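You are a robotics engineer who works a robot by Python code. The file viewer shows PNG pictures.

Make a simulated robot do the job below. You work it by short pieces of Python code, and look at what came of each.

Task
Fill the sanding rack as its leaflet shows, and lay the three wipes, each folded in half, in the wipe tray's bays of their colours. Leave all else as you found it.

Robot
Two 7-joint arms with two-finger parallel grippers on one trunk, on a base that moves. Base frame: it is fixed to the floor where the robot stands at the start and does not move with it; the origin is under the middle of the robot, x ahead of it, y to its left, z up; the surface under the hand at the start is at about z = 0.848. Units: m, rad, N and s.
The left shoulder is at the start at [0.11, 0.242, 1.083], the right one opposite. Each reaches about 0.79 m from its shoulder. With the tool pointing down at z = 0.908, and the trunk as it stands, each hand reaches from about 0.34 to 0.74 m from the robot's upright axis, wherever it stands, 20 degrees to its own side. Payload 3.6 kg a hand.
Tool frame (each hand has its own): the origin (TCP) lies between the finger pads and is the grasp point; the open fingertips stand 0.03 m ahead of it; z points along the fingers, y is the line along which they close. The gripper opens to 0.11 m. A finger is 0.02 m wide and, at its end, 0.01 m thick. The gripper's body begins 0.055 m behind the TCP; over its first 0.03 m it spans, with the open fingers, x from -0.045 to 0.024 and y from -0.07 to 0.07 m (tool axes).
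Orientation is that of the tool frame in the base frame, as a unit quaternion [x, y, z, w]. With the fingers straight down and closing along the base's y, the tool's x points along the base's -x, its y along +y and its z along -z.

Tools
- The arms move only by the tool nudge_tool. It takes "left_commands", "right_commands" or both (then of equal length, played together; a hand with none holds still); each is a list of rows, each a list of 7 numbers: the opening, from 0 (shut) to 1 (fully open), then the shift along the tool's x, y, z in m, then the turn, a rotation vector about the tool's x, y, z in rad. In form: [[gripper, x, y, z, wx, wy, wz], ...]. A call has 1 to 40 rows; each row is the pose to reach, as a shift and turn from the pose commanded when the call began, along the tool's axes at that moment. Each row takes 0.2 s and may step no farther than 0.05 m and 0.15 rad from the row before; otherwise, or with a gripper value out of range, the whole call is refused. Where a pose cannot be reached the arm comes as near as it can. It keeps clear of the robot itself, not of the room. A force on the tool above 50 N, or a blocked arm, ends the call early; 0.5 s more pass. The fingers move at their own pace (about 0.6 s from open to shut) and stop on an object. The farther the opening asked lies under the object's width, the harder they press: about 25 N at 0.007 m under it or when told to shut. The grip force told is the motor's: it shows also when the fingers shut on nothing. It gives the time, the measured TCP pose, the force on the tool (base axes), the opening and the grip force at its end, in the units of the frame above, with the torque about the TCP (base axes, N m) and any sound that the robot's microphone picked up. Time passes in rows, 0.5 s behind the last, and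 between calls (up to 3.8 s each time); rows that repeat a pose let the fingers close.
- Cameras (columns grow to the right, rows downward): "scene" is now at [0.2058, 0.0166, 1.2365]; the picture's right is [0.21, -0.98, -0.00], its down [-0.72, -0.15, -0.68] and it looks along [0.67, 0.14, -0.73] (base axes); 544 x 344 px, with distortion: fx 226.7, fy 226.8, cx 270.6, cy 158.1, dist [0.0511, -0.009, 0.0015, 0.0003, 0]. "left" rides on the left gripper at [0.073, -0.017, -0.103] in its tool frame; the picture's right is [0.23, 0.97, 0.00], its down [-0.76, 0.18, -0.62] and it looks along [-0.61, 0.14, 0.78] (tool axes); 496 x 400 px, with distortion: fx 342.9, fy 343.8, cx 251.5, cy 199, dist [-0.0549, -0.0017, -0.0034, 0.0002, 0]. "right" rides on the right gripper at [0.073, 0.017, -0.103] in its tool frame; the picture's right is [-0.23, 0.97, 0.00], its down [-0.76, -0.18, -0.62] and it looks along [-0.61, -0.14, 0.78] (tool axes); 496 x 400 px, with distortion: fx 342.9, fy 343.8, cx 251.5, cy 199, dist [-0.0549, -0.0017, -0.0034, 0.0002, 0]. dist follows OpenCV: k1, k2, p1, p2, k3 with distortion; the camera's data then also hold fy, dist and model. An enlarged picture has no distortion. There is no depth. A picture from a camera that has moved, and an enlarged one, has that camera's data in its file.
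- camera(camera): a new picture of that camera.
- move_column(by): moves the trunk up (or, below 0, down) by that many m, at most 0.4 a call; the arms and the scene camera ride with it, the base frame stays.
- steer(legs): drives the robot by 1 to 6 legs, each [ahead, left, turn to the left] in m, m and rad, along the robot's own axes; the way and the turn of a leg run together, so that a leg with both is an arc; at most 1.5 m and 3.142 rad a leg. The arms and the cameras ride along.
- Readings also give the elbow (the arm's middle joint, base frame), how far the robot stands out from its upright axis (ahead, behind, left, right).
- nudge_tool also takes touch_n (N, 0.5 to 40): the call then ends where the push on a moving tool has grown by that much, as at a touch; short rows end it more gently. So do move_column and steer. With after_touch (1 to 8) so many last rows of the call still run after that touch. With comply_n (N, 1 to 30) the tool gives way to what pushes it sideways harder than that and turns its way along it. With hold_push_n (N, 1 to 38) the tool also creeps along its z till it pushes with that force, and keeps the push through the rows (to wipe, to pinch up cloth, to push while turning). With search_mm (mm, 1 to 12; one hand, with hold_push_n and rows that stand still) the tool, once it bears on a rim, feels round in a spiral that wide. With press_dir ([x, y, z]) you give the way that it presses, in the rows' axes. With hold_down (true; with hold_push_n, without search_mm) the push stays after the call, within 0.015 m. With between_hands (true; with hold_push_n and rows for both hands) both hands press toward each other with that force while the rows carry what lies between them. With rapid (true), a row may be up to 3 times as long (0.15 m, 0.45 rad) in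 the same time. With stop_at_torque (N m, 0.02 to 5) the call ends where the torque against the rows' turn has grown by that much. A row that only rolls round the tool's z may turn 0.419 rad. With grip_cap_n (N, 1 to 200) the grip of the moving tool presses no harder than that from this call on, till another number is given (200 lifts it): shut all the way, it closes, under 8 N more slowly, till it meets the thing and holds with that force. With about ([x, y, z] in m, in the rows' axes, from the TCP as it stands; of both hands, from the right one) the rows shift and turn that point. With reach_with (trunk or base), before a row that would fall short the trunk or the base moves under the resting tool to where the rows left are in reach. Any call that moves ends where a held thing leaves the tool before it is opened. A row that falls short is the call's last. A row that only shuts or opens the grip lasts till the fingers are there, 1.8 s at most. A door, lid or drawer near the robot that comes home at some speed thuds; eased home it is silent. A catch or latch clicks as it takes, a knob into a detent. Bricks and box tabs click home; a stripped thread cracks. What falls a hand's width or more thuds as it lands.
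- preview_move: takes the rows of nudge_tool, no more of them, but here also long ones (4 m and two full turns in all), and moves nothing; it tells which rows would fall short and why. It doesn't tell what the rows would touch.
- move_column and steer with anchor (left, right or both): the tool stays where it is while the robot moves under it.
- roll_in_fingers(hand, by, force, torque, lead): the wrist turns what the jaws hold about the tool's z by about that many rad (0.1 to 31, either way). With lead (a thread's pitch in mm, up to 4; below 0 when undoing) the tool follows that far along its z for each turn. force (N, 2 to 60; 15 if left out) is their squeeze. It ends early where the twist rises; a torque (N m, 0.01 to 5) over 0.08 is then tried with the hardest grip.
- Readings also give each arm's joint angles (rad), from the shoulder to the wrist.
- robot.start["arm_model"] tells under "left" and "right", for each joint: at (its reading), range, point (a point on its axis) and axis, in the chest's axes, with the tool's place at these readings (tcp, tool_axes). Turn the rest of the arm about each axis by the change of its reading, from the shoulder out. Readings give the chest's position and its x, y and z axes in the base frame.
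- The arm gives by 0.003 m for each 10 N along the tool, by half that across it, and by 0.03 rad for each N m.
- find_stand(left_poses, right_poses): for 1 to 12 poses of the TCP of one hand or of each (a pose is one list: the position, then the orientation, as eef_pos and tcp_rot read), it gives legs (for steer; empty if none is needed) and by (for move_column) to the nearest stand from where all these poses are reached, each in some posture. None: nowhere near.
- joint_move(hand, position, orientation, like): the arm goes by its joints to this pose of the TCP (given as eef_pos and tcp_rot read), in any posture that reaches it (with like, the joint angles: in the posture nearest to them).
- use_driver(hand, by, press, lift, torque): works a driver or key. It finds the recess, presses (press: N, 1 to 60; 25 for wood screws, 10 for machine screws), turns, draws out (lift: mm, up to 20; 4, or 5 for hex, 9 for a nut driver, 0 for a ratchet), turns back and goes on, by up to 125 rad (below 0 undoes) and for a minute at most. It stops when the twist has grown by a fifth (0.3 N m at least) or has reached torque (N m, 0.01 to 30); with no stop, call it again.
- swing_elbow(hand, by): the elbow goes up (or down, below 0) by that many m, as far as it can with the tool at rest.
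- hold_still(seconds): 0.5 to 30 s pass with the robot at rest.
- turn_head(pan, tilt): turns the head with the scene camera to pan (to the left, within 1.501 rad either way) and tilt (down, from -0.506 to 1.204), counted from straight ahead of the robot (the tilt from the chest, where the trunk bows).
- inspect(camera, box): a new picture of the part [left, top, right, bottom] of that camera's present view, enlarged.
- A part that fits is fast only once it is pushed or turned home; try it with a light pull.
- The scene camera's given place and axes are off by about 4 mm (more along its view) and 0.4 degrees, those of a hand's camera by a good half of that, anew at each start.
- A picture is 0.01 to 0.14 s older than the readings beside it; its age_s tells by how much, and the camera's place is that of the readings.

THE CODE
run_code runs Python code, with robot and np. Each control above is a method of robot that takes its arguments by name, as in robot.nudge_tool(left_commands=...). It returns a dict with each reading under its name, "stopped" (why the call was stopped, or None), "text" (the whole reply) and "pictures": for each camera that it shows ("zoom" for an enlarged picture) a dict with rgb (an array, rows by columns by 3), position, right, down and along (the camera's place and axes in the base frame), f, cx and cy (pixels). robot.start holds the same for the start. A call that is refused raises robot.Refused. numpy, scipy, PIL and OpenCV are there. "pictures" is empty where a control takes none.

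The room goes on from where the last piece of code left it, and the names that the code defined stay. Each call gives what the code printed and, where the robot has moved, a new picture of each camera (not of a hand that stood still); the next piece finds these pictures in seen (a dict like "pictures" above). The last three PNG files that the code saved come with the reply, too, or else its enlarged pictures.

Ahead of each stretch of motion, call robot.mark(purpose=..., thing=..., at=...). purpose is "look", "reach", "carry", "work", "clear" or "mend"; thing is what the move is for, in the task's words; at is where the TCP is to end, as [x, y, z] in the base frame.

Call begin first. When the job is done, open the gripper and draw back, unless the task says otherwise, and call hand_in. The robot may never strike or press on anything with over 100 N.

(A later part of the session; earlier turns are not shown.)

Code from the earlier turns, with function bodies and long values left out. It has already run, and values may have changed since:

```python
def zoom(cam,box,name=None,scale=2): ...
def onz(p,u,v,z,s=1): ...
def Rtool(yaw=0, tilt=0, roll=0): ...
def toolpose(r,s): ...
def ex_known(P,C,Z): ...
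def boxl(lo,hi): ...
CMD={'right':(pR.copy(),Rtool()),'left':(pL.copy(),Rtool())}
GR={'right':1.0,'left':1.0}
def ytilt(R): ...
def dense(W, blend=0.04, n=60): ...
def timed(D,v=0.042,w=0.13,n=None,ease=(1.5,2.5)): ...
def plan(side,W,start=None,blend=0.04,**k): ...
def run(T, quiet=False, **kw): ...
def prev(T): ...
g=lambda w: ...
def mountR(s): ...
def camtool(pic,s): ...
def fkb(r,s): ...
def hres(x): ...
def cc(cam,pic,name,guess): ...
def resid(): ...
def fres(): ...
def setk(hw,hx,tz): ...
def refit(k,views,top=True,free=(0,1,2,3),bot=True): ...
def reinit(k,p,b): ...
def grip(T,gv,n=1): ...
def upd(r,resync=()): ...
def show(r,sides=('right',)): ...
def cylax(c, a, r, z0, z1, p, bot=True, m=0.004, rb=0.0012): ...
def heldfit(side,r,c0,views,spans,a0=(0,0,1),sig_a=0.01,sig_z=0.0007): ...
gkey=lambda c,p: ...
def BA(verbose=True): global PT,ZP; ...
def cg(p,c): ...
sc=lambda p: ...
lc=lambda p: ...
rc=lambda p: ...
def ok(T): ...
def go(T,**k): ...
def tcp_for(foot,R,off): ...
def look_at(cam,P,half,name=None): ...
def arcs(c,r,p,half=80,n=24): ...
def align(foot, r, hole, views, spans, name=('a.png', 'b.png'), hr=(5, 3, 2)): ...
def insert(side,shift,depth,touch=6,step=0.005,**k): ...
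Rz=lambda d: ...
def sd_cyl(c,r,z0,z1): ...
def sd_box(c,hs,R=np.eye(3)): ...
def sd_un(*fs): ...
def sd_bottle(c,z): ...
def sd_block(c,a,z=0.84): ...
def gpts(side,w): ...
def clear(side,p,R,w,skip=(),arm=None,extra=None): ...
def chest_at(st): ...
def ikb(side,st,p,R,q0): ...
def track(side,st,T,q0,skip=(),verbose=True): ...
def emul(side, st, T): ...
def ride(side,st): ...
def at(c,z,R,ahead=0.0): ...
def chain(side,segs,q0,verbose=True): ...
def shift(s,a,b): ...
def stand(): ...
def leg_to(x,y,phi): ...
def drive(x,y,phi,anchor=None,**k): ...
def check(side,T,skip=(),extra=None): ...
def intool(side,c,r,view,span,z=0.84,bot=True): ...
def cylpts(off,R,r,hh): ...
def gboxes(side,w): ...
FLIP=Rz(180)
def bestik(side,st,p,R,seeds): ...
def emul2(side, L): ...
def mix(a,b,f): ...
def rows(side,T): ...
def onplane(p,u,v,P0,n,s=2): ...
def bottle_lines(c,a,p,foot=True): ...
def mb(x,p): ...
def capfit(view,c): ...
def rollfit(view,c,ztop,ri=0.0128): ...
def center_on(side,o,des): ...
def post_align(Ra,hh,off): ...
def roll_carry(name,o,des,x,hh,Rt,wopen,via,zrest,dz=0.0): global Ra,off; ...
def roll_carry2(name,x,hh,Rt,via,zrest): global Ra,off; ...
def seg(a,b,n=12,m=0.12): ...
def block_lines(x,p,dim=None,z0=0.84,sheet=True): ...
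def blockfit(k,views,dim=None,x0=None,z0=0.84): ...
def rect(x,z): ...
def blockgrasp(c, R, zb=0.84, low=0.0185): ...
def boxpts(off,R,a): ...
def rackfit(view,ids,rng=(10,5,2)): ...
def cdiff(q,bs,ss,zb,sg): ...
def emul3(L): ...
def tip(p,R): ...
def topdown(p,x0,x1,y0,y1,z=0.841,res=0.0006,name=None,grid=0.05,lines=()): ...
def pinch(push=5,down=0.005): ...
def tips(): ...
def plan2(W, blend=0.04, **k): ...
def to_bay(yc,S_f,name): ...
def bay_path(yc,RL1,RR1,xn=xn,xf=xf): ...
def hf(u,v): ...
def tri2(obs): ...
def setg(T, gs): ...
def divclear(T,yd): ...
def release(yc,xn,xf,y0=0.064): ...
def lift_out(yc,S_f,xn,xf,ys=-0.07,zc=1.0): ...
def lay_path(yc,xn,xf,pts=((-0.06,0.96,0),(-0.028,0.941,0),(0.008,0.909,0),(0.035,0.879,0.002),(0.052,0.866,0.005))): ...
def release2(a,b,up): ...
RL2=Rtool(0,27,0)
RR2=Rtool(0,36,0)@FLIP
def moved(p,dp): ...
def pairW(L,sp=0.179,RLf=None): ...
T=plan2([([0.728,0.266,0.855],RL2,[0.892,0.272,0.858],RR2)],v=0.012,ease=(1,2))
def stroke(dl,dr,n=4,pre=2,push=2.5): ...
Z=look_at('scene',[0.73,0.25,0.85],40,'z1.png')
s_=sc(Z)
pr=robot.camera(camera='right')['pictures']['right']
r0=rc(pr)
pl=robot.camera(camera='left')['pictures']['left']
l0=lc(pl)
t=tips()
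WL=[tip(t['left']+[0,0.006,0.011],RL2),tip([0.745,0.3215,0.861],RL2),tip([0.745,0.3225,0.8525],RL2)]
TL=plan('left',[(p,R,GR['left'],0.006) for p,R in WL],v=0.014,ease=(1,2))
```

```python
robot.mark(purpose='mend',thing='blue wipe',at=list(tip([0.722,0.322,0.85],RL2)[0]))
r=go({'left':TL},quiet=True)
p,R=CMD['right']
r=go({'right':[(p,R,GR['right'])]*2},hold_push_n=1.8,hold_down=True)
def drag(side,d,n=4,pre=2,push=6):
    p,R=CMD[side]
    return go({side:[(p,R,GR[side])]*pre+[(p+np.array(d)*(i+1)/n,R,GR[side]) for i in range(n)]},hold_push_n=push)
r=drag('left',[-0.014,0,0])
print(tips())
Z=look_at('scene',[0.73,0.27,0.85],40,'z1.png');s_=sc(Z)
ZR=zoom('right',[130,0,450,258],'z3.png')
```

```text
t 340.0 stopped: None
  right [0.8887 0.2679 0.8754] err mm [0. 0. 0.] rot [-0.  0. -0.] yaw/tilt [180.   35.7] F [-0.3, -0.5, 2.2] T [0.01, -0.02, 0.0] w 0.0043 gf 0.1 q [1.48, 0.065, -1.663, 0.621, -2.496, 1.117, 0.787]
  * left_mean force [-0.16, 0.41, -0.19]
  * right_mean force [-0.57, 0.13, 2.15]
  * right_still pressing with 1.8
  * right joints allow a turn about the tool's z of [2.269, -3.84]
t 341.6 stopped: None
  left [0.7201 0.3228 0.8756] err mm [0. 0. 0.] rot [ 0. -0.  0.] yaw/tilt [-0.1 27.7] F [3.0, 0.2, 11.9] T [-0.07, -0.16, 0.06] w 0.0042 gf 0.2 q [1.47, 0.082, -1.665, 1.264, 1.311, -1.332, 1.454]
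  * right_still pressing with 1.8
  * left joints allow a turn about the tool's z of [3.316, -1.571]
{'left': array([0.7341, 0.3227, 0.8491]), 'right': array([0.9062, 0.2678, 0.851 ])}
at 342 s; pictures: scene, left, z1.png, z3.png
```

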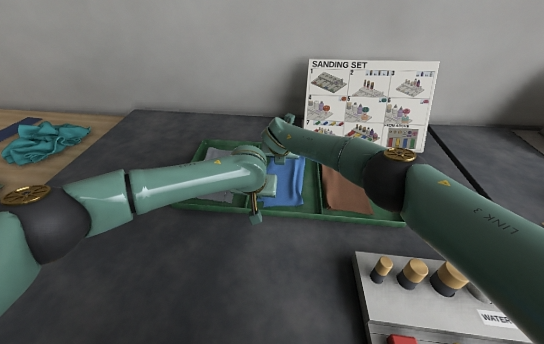

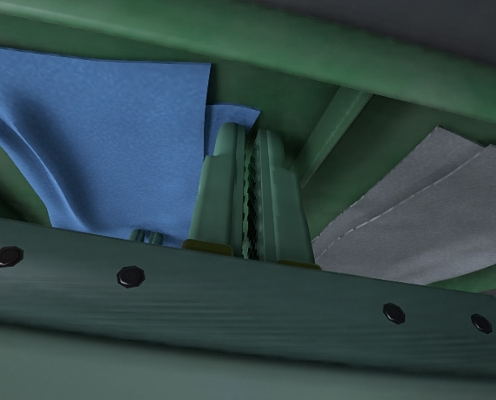

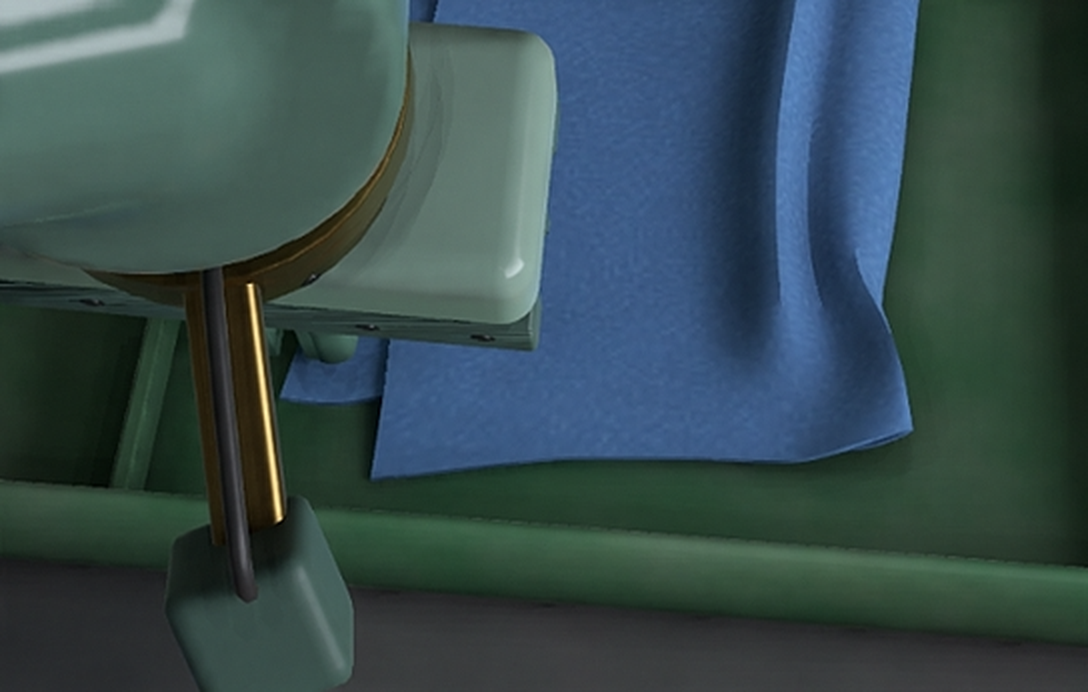

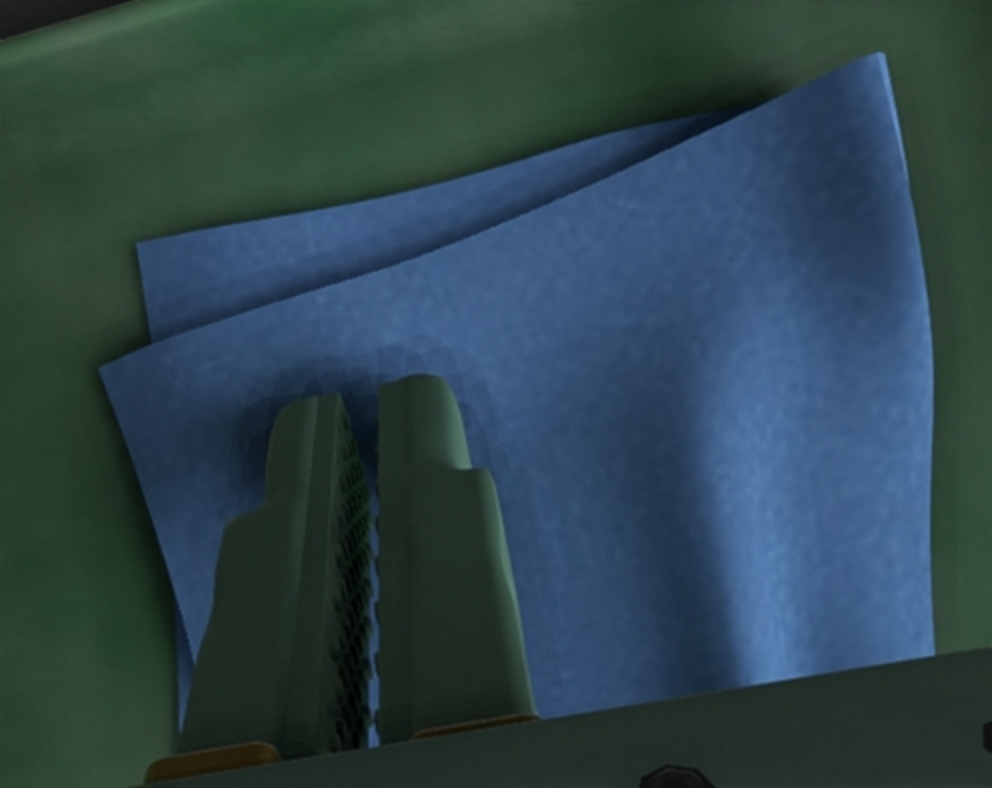

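```python
r_=rc(ZR)
print('near bottom',onz(s_,280,399,0.845,2).round(3),'near top',onz(s_,371,478,0.847,2).round(3))
print('far bottom',onz(r_,138,243,0.845,2).round(3),'far top',onz(r_,100,368,0.848,2).round(3))
print(r['text'][:900])
```

```text
near bottom [0.713 0.325 0.845] near top [0.694 0.303 0.847]
far bottom [0.946 0.3   0.845] far top [0.927 0.309 0.848]
t: 341.6
left_eef_pos: [0.721, 0.3231, 0.8771]
left_tcp_rot: [0.0, 0.971, 0.0, 0.239]
left_force: [3.0, 0.2, 11.9]
left_ft_torque: [-0.07, -0.16, 0.06]
left_grip_width: 0.0042
left_grip_force: 0.2
left_joint angles: [1.47, 0.082, -1.665, 1.264, 1.311, -1.332, 1.454]
left_elbow: [0.4448, 0.5373, 1.1025]
right_eef_pos: [0.8876, 0.2686, 0.8758]
right_tcp_rot: [0.952, 0.001, 0.306, 0.003]
right_force: [-0.4, 0.4, 2.6]
right_still pressing with: 1.8
right_ft_torque: [0.04, 0.02, 0.0]
right_grip_width: 0.0043
right_grip_force: 0.0
right_joint angles: [1.478, 0.063, -1.663, 0.62, -2.496, 1.115, 0.787]
right_elbow: [0.5719, 0.0812, 1.1026]
left joints allow a turn about the tool's z of: [3.316, -1.571]
trunk travel left (down, up): [-0.299, 0.464]
robot x, y, heading: [0.1429, 0.2066, 0.267]
stands out: [0.76, 0.305, 0.305, 0.303]
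chest position: [0.1966, 0.2205, 1.1859]
chest axes: [[0.9539, 0.
at 342 s; pictures: none, as the robot has not moved
```

```python
r=drag('left',[-0.016,0,0.0005],n=5,pre=0,push=6)
print(tips())
Z=look_at('scene',[0.73,0.27,0.85],40,'z1.png');s_=sc(Z)
ZR=zoom('right',[130,0,450,258],'z3.png')
```

```text
t 343.0 stopped: None
  left [0.705  0.3222 0.8756] err mm [0. 0. 0.] rot [-0. -0.  0.] yaw/tilt [-0.1 27.8] F [2.6, -1.9, 12.2] T [-0.09, -0.15, -0.01] w 0.0042 gf 0.4 q [1.468, 0.115, -1.674, 1.351, 1.295, -1.36, 1.518]
  * right_still pressing with 1.8
  * left joints allow a turn about the tool's z of [3.491, -1.571]
{'left': array([0.719 , 0.3221, 0.8491]), 'right': array([0.9062, 0.2678, 0.851 ])}
at 343 s; pictures: scene, left, z1.png, z3.png
```

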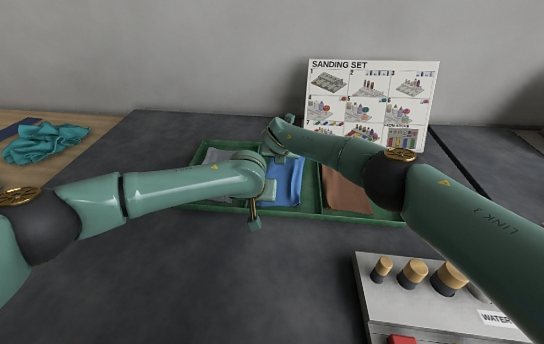

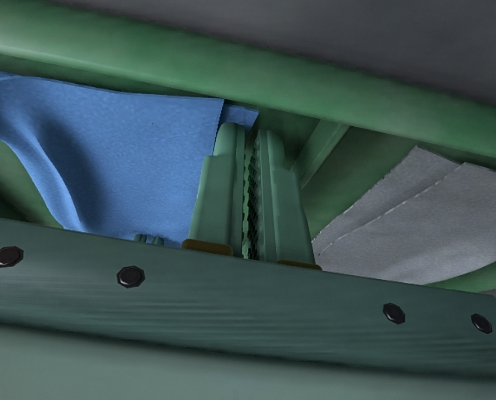

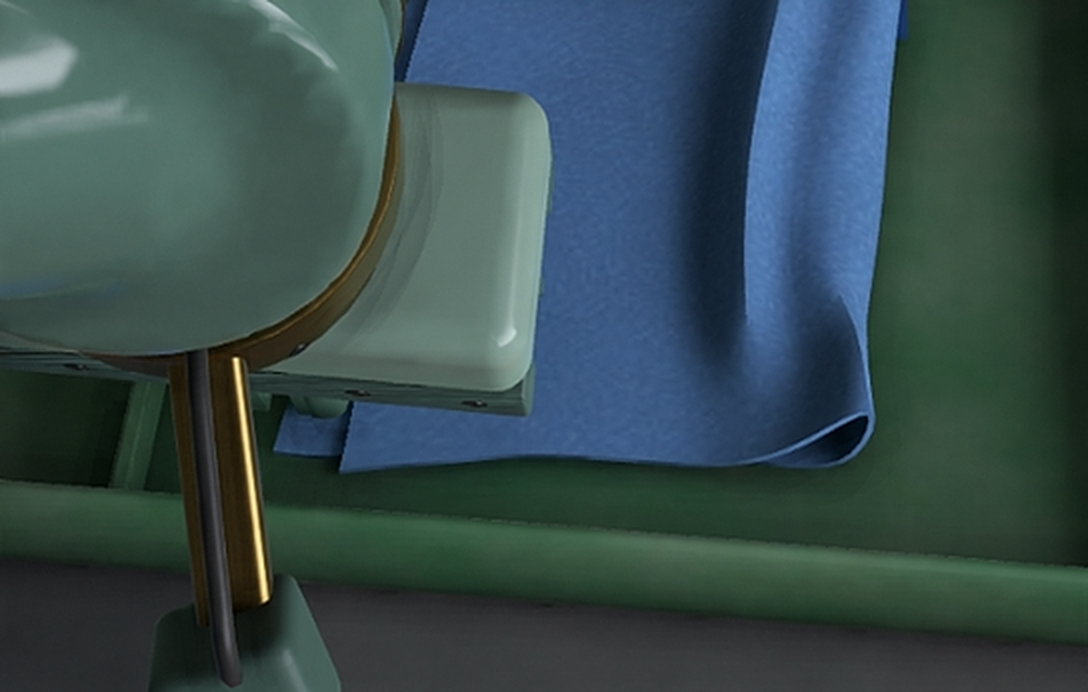

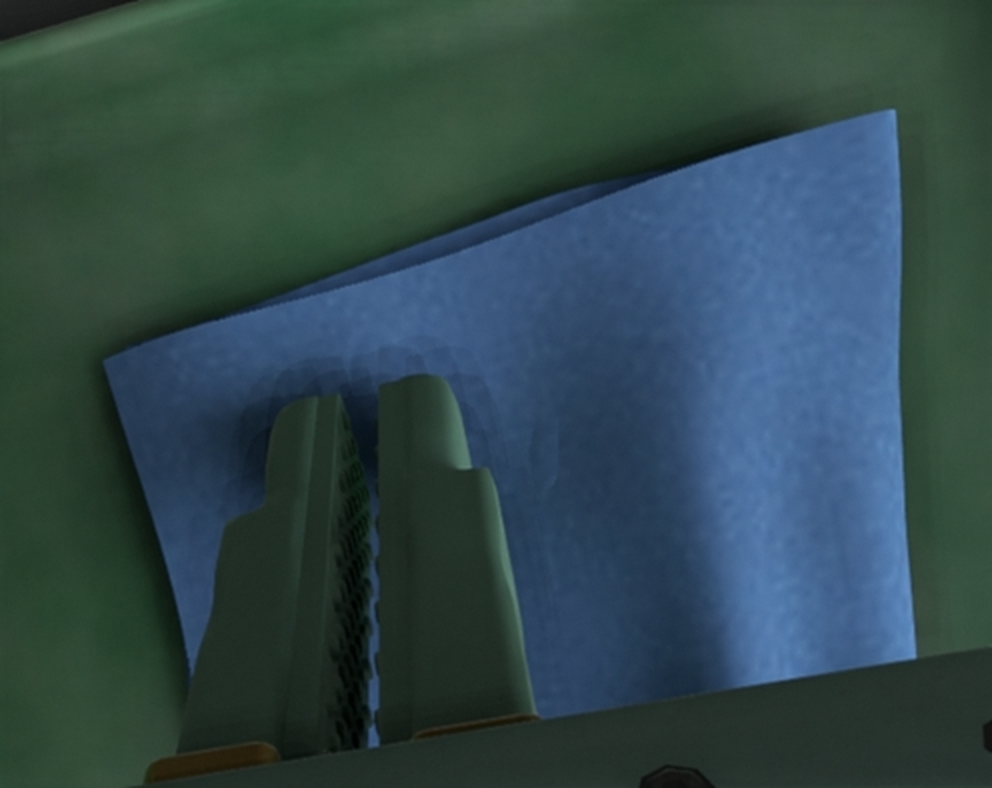

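```python
print('near bottom',onz(s_,273,451,0.845,2).round(3),'near top',onz(s_,340,472,0.847,2).round(3))
t=tips()
T=plan2([(t['left']+[0,0,0.03],RL2,t['right']+[0,0,0.03],RR2,0.02),([0.69,0.36,0.97],Rtool(0,24,0),[0.86,0.25,0.97],Rtool(0,34,0)@FLIP)],v=0.022,ease=(3,3))
T=setg(T,lambda i:0.004 if i<2 else 0.06)
robot.mark(purpose='clear',thing='blue wipe',at=list(T['right'][-1][0]))
r=go(T)
Z=look_at('scene',[0.8,0.25,0.85],55,'z1.png');s_=sc(Z)
```

```text
near bottom [0.7   0.324 0.845] near top [0.695 0.309 0.847]
t 345.5 stopped: None
  left [0.6788 0.3613 0.992 ] err mm [0. 0. 0.] rot [-0. -0.  0.] yaw/tilt [ 0.1 23. ] F [-0.2, -0.2, -0.3] T [-0.02, -0.02, -0.01] w 0.0603 gf 0.0 q [1.688, 0.272, -1.576, 1.581, 1.672, -1.628, 1.569]
  right [0.842  0.2515 0.9944] err mm [-1.3  1.5 -0.5] rot [-0. -3.  2.] yaw/tilt [-179.9   34.2] F [-0.2, 0.2, -0.5] T [0.02, -0.02, 0.0] w 0.0593 gf 0.0 q [1.74, 0.337, -1.712, 1.23, -2.506, 1.468, 0.86]
  * left joints allow a turn about the tool's z of [4.538, -1.396]
  * right joints allow a turn about the tool's z of [2.269, -4.014]
at 345 s; pictures: scene, right, left, z1.png
```

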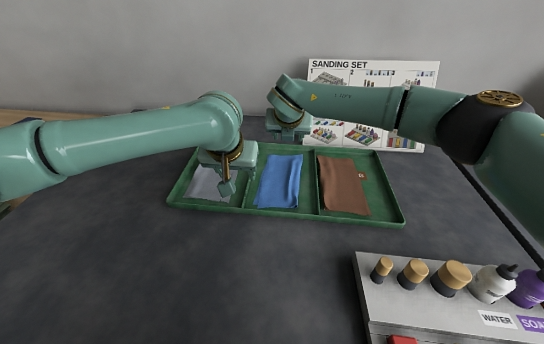

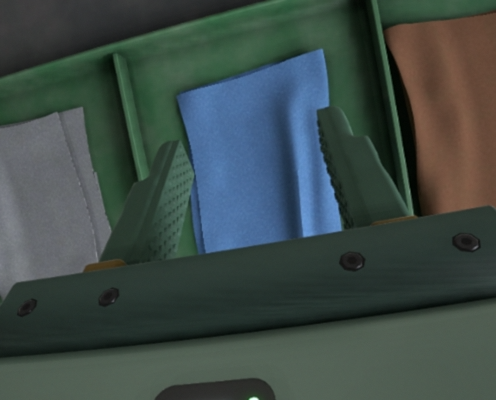

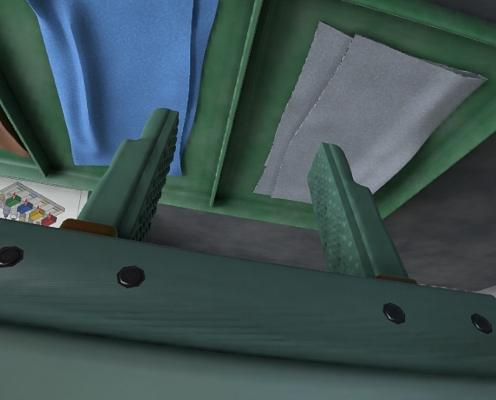

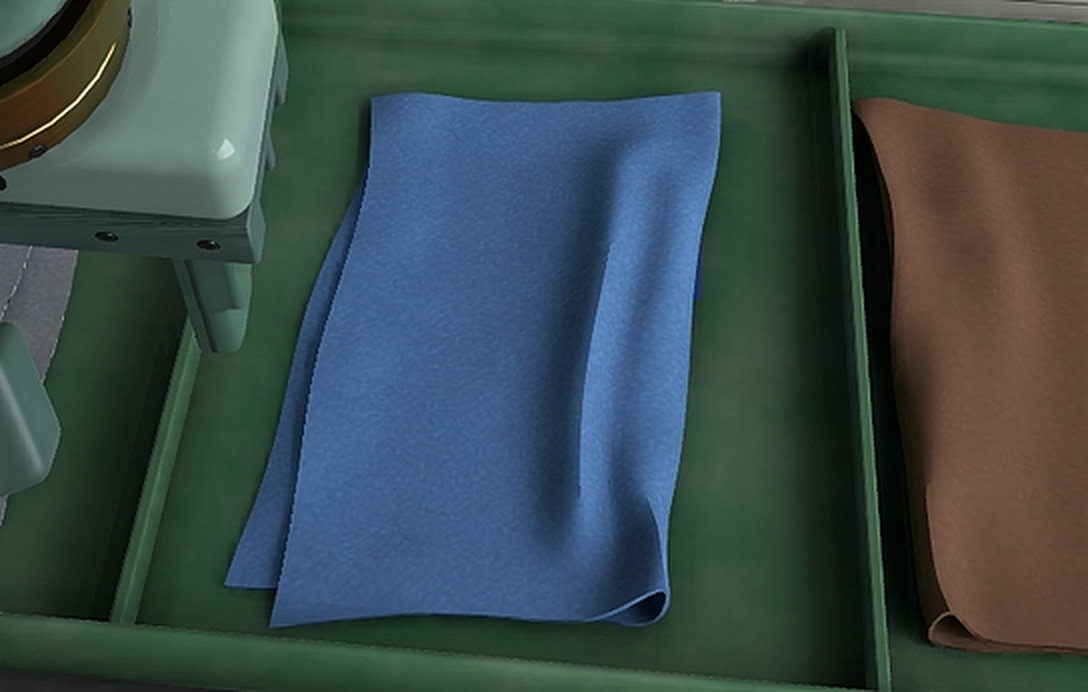

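```python
for u,v,z in((224,586,.845),(271,627,.847),(372,97,.848),(720,93,.85),(668,605,.85),(122,620,.862),(878,690,.862),(838,32,.862)): print((u,v),onz(s_,u,v,z,2).round(3))
Zt=look_at('scene',[0.8,0.25,0.85],135)
_=topdown(sc(Zt),0.64,1.0,-0.09,0.60,z=0.85,res=0.0006,name='td.png')
Zr=look_at('scene',[0.5,-0.08,0.9],100,'z1.png')
pr=robot.camera(camera='right')['pictures']['right'];r0=rc(pr)
ZR=zoom('right',[160,35,345,184],'z3.png')
```

```text
(224, 586) [0.702 0.334 0.845]
(271, 627) [0.688 0.318 0.847]
(372, 97) [0.918 0.32  0.848]
(720, 93) [0.932 0.198 0.85 ]
(668, 605) [0.706 0.211 0.85 ]
(122, 620) [0.674 0.356 0.862]
(878, 690) [0.675 0.156 0.862]
(838, 32) [0.957 0.158 0.862]
at 345 s; pictures: td.png, z1.png, z3.png
```

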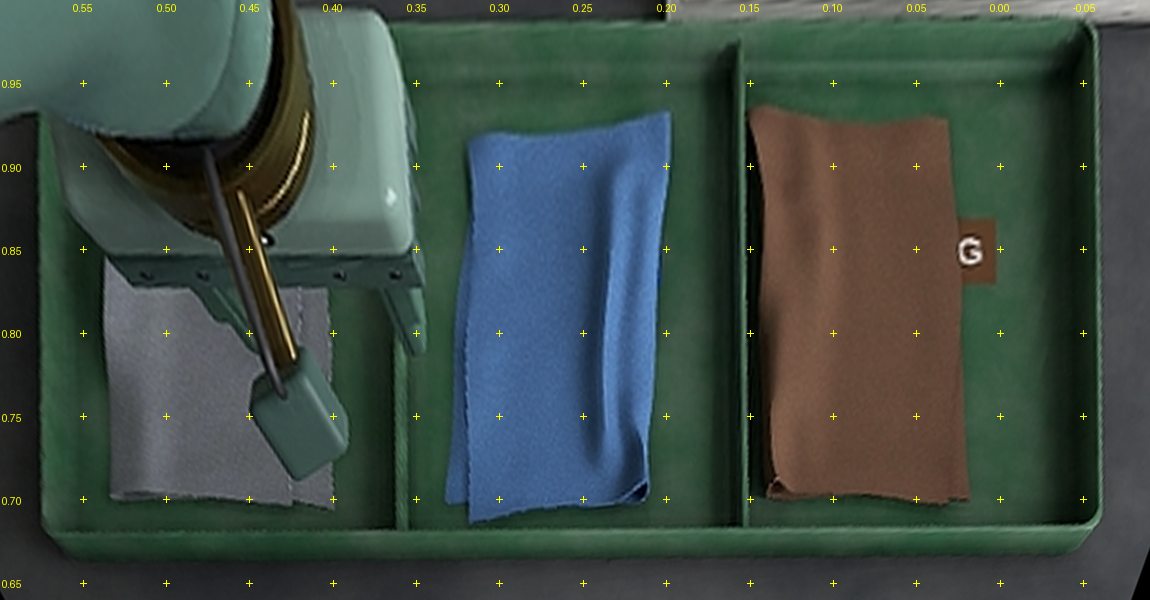

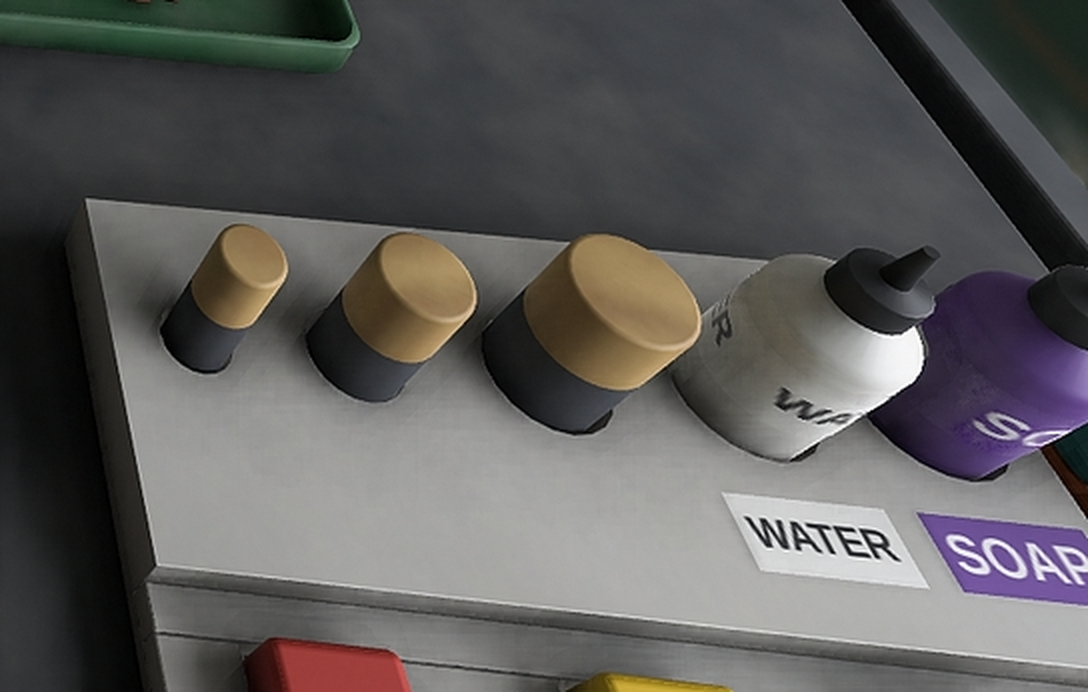

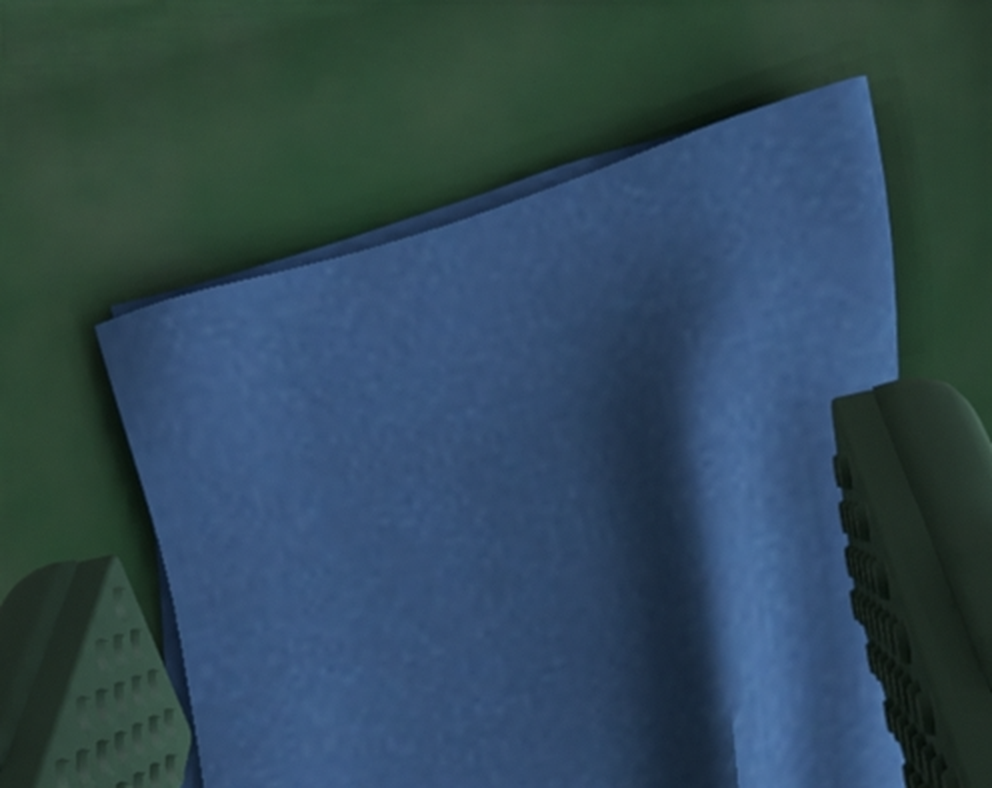

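```python
T=plan2([([0.57,0.52,1.04],Rtool(0,18),[0.73,0.20,1.09],Rtool(0,34,0)@FLIP)],v=0.035,w=0.1,ease=(2,3))
T=setg(T,lambda i:0.11)
c1,c2=check('left',T['left']),check('right',T['right']);assert min(c1,c2)>50
robot.mark(purpose='clear',thing='wipe tray',at=list(T['right'][-1][0]))
r=go(T)
Zt=look_at('scene',[0.8,0.25,0.85],135,'z1.png')
robot.mark(purpose='look',thing='sanding rack',at=list(T['right'][-1][0]))
r=robot.turn_head(pan=-0.85,tilt=0.85);upd(r)
Zr=look_at('scene',[0.45,-0.11,0.88],135,'z2.png')
```

```text
left rows 9 ikerr 0.0001 q [ 1.86  0.87 -1.52  2.04  2.03 -1.78  1.47] [('tray', 101), ('table', 123), ('top', 253), ('small', 403)]
right rows 9 ikerr 0.0 q [ 2.07  0.6  -1.71  1.89 -2.46  1.85  0.97] [('tray', 107), ('table', 129), ('water', 179), ('soap', 232)]
t 347.8 stopped: None
  left [0.562  0.5199 1.0685] err mm [ 1.2 -0.1  0. ] rot [ 4.  0. -1.] yaw/tilt [-0.1 18. ] F [0.8, 1.0, 0.3] T [0.01, 0.02, 0.01] w 0.11 gf 0.0 q [1.873, 0.871, -1.527, 2.049, 2.035, -1.784, 1.473]
  right [0.711  0.201  1.1137] err mm [-2.2  1.  -1.2] rot [ 1. -3.  6.] yaw/tilt [-179.7   34.2] F [0.2, -0.1, -0.1] T [0.01, 0.01, 0.02] w 0.1099 gf 0.1 q [2.063, 0.607, -1.702, 1.906, -2.468, 1.854, 0.972]
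  * left joints allow a turn about the tool's z of [5.061, -1.571]
  * right joints allow a turn about the tool's z of [2.269, -4.363]
at 349 s; pictures: scene, right, left, z1.png, z2.png
```

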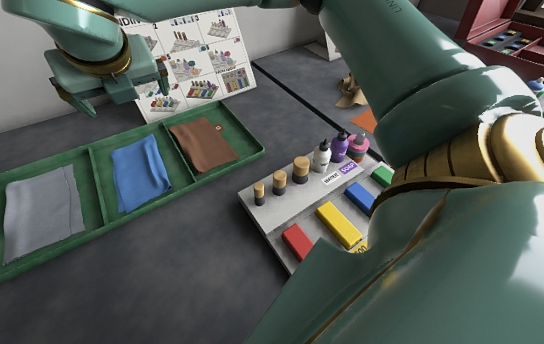

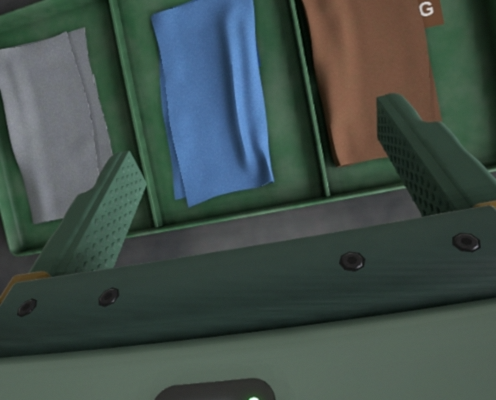

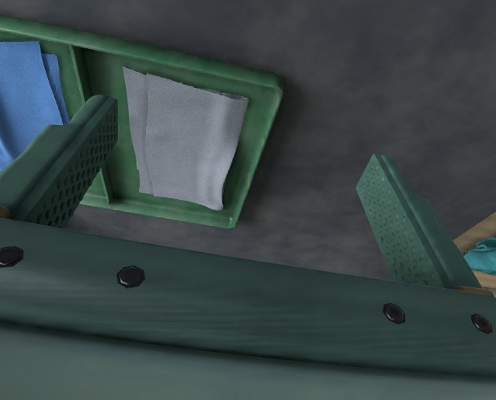

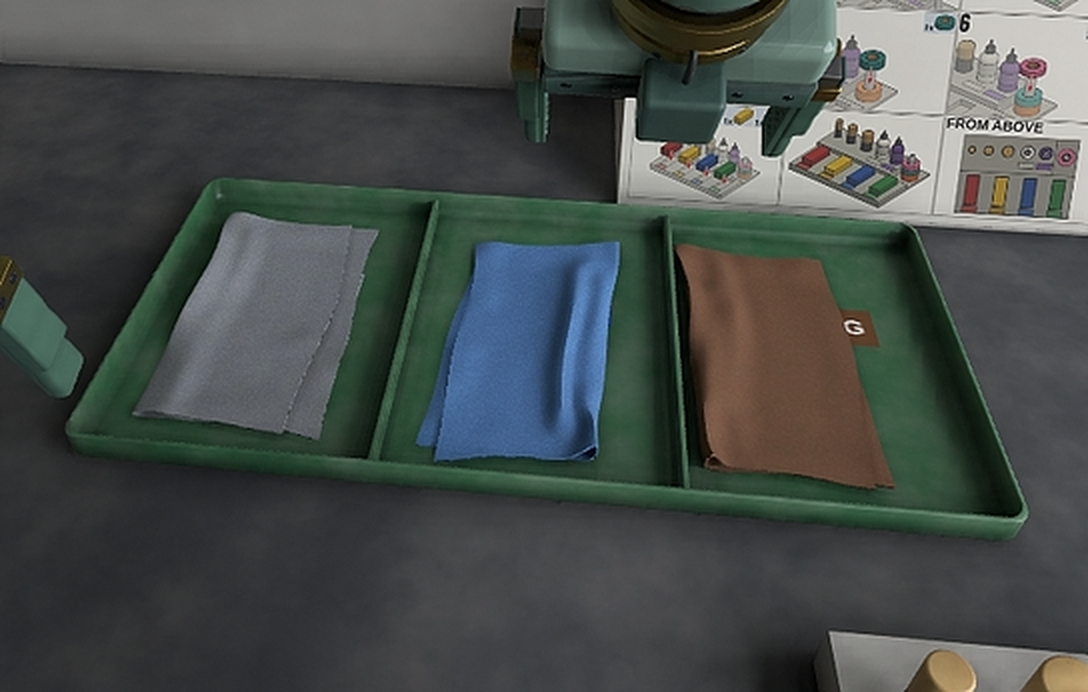

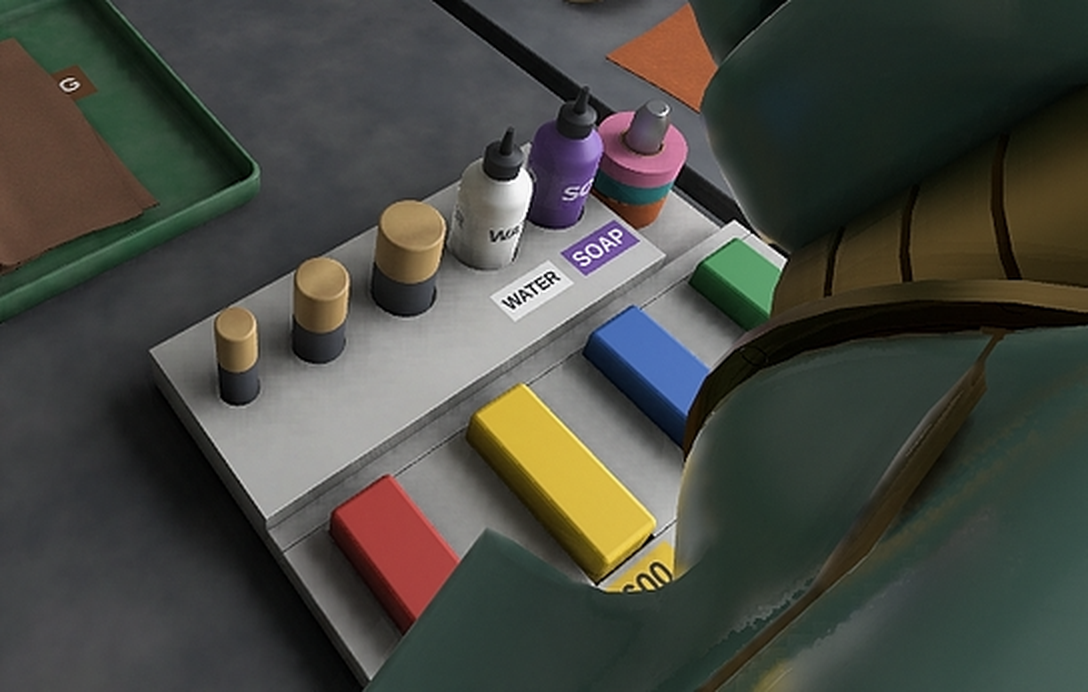

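Request:
hand_in()

```text
Handed in.
```

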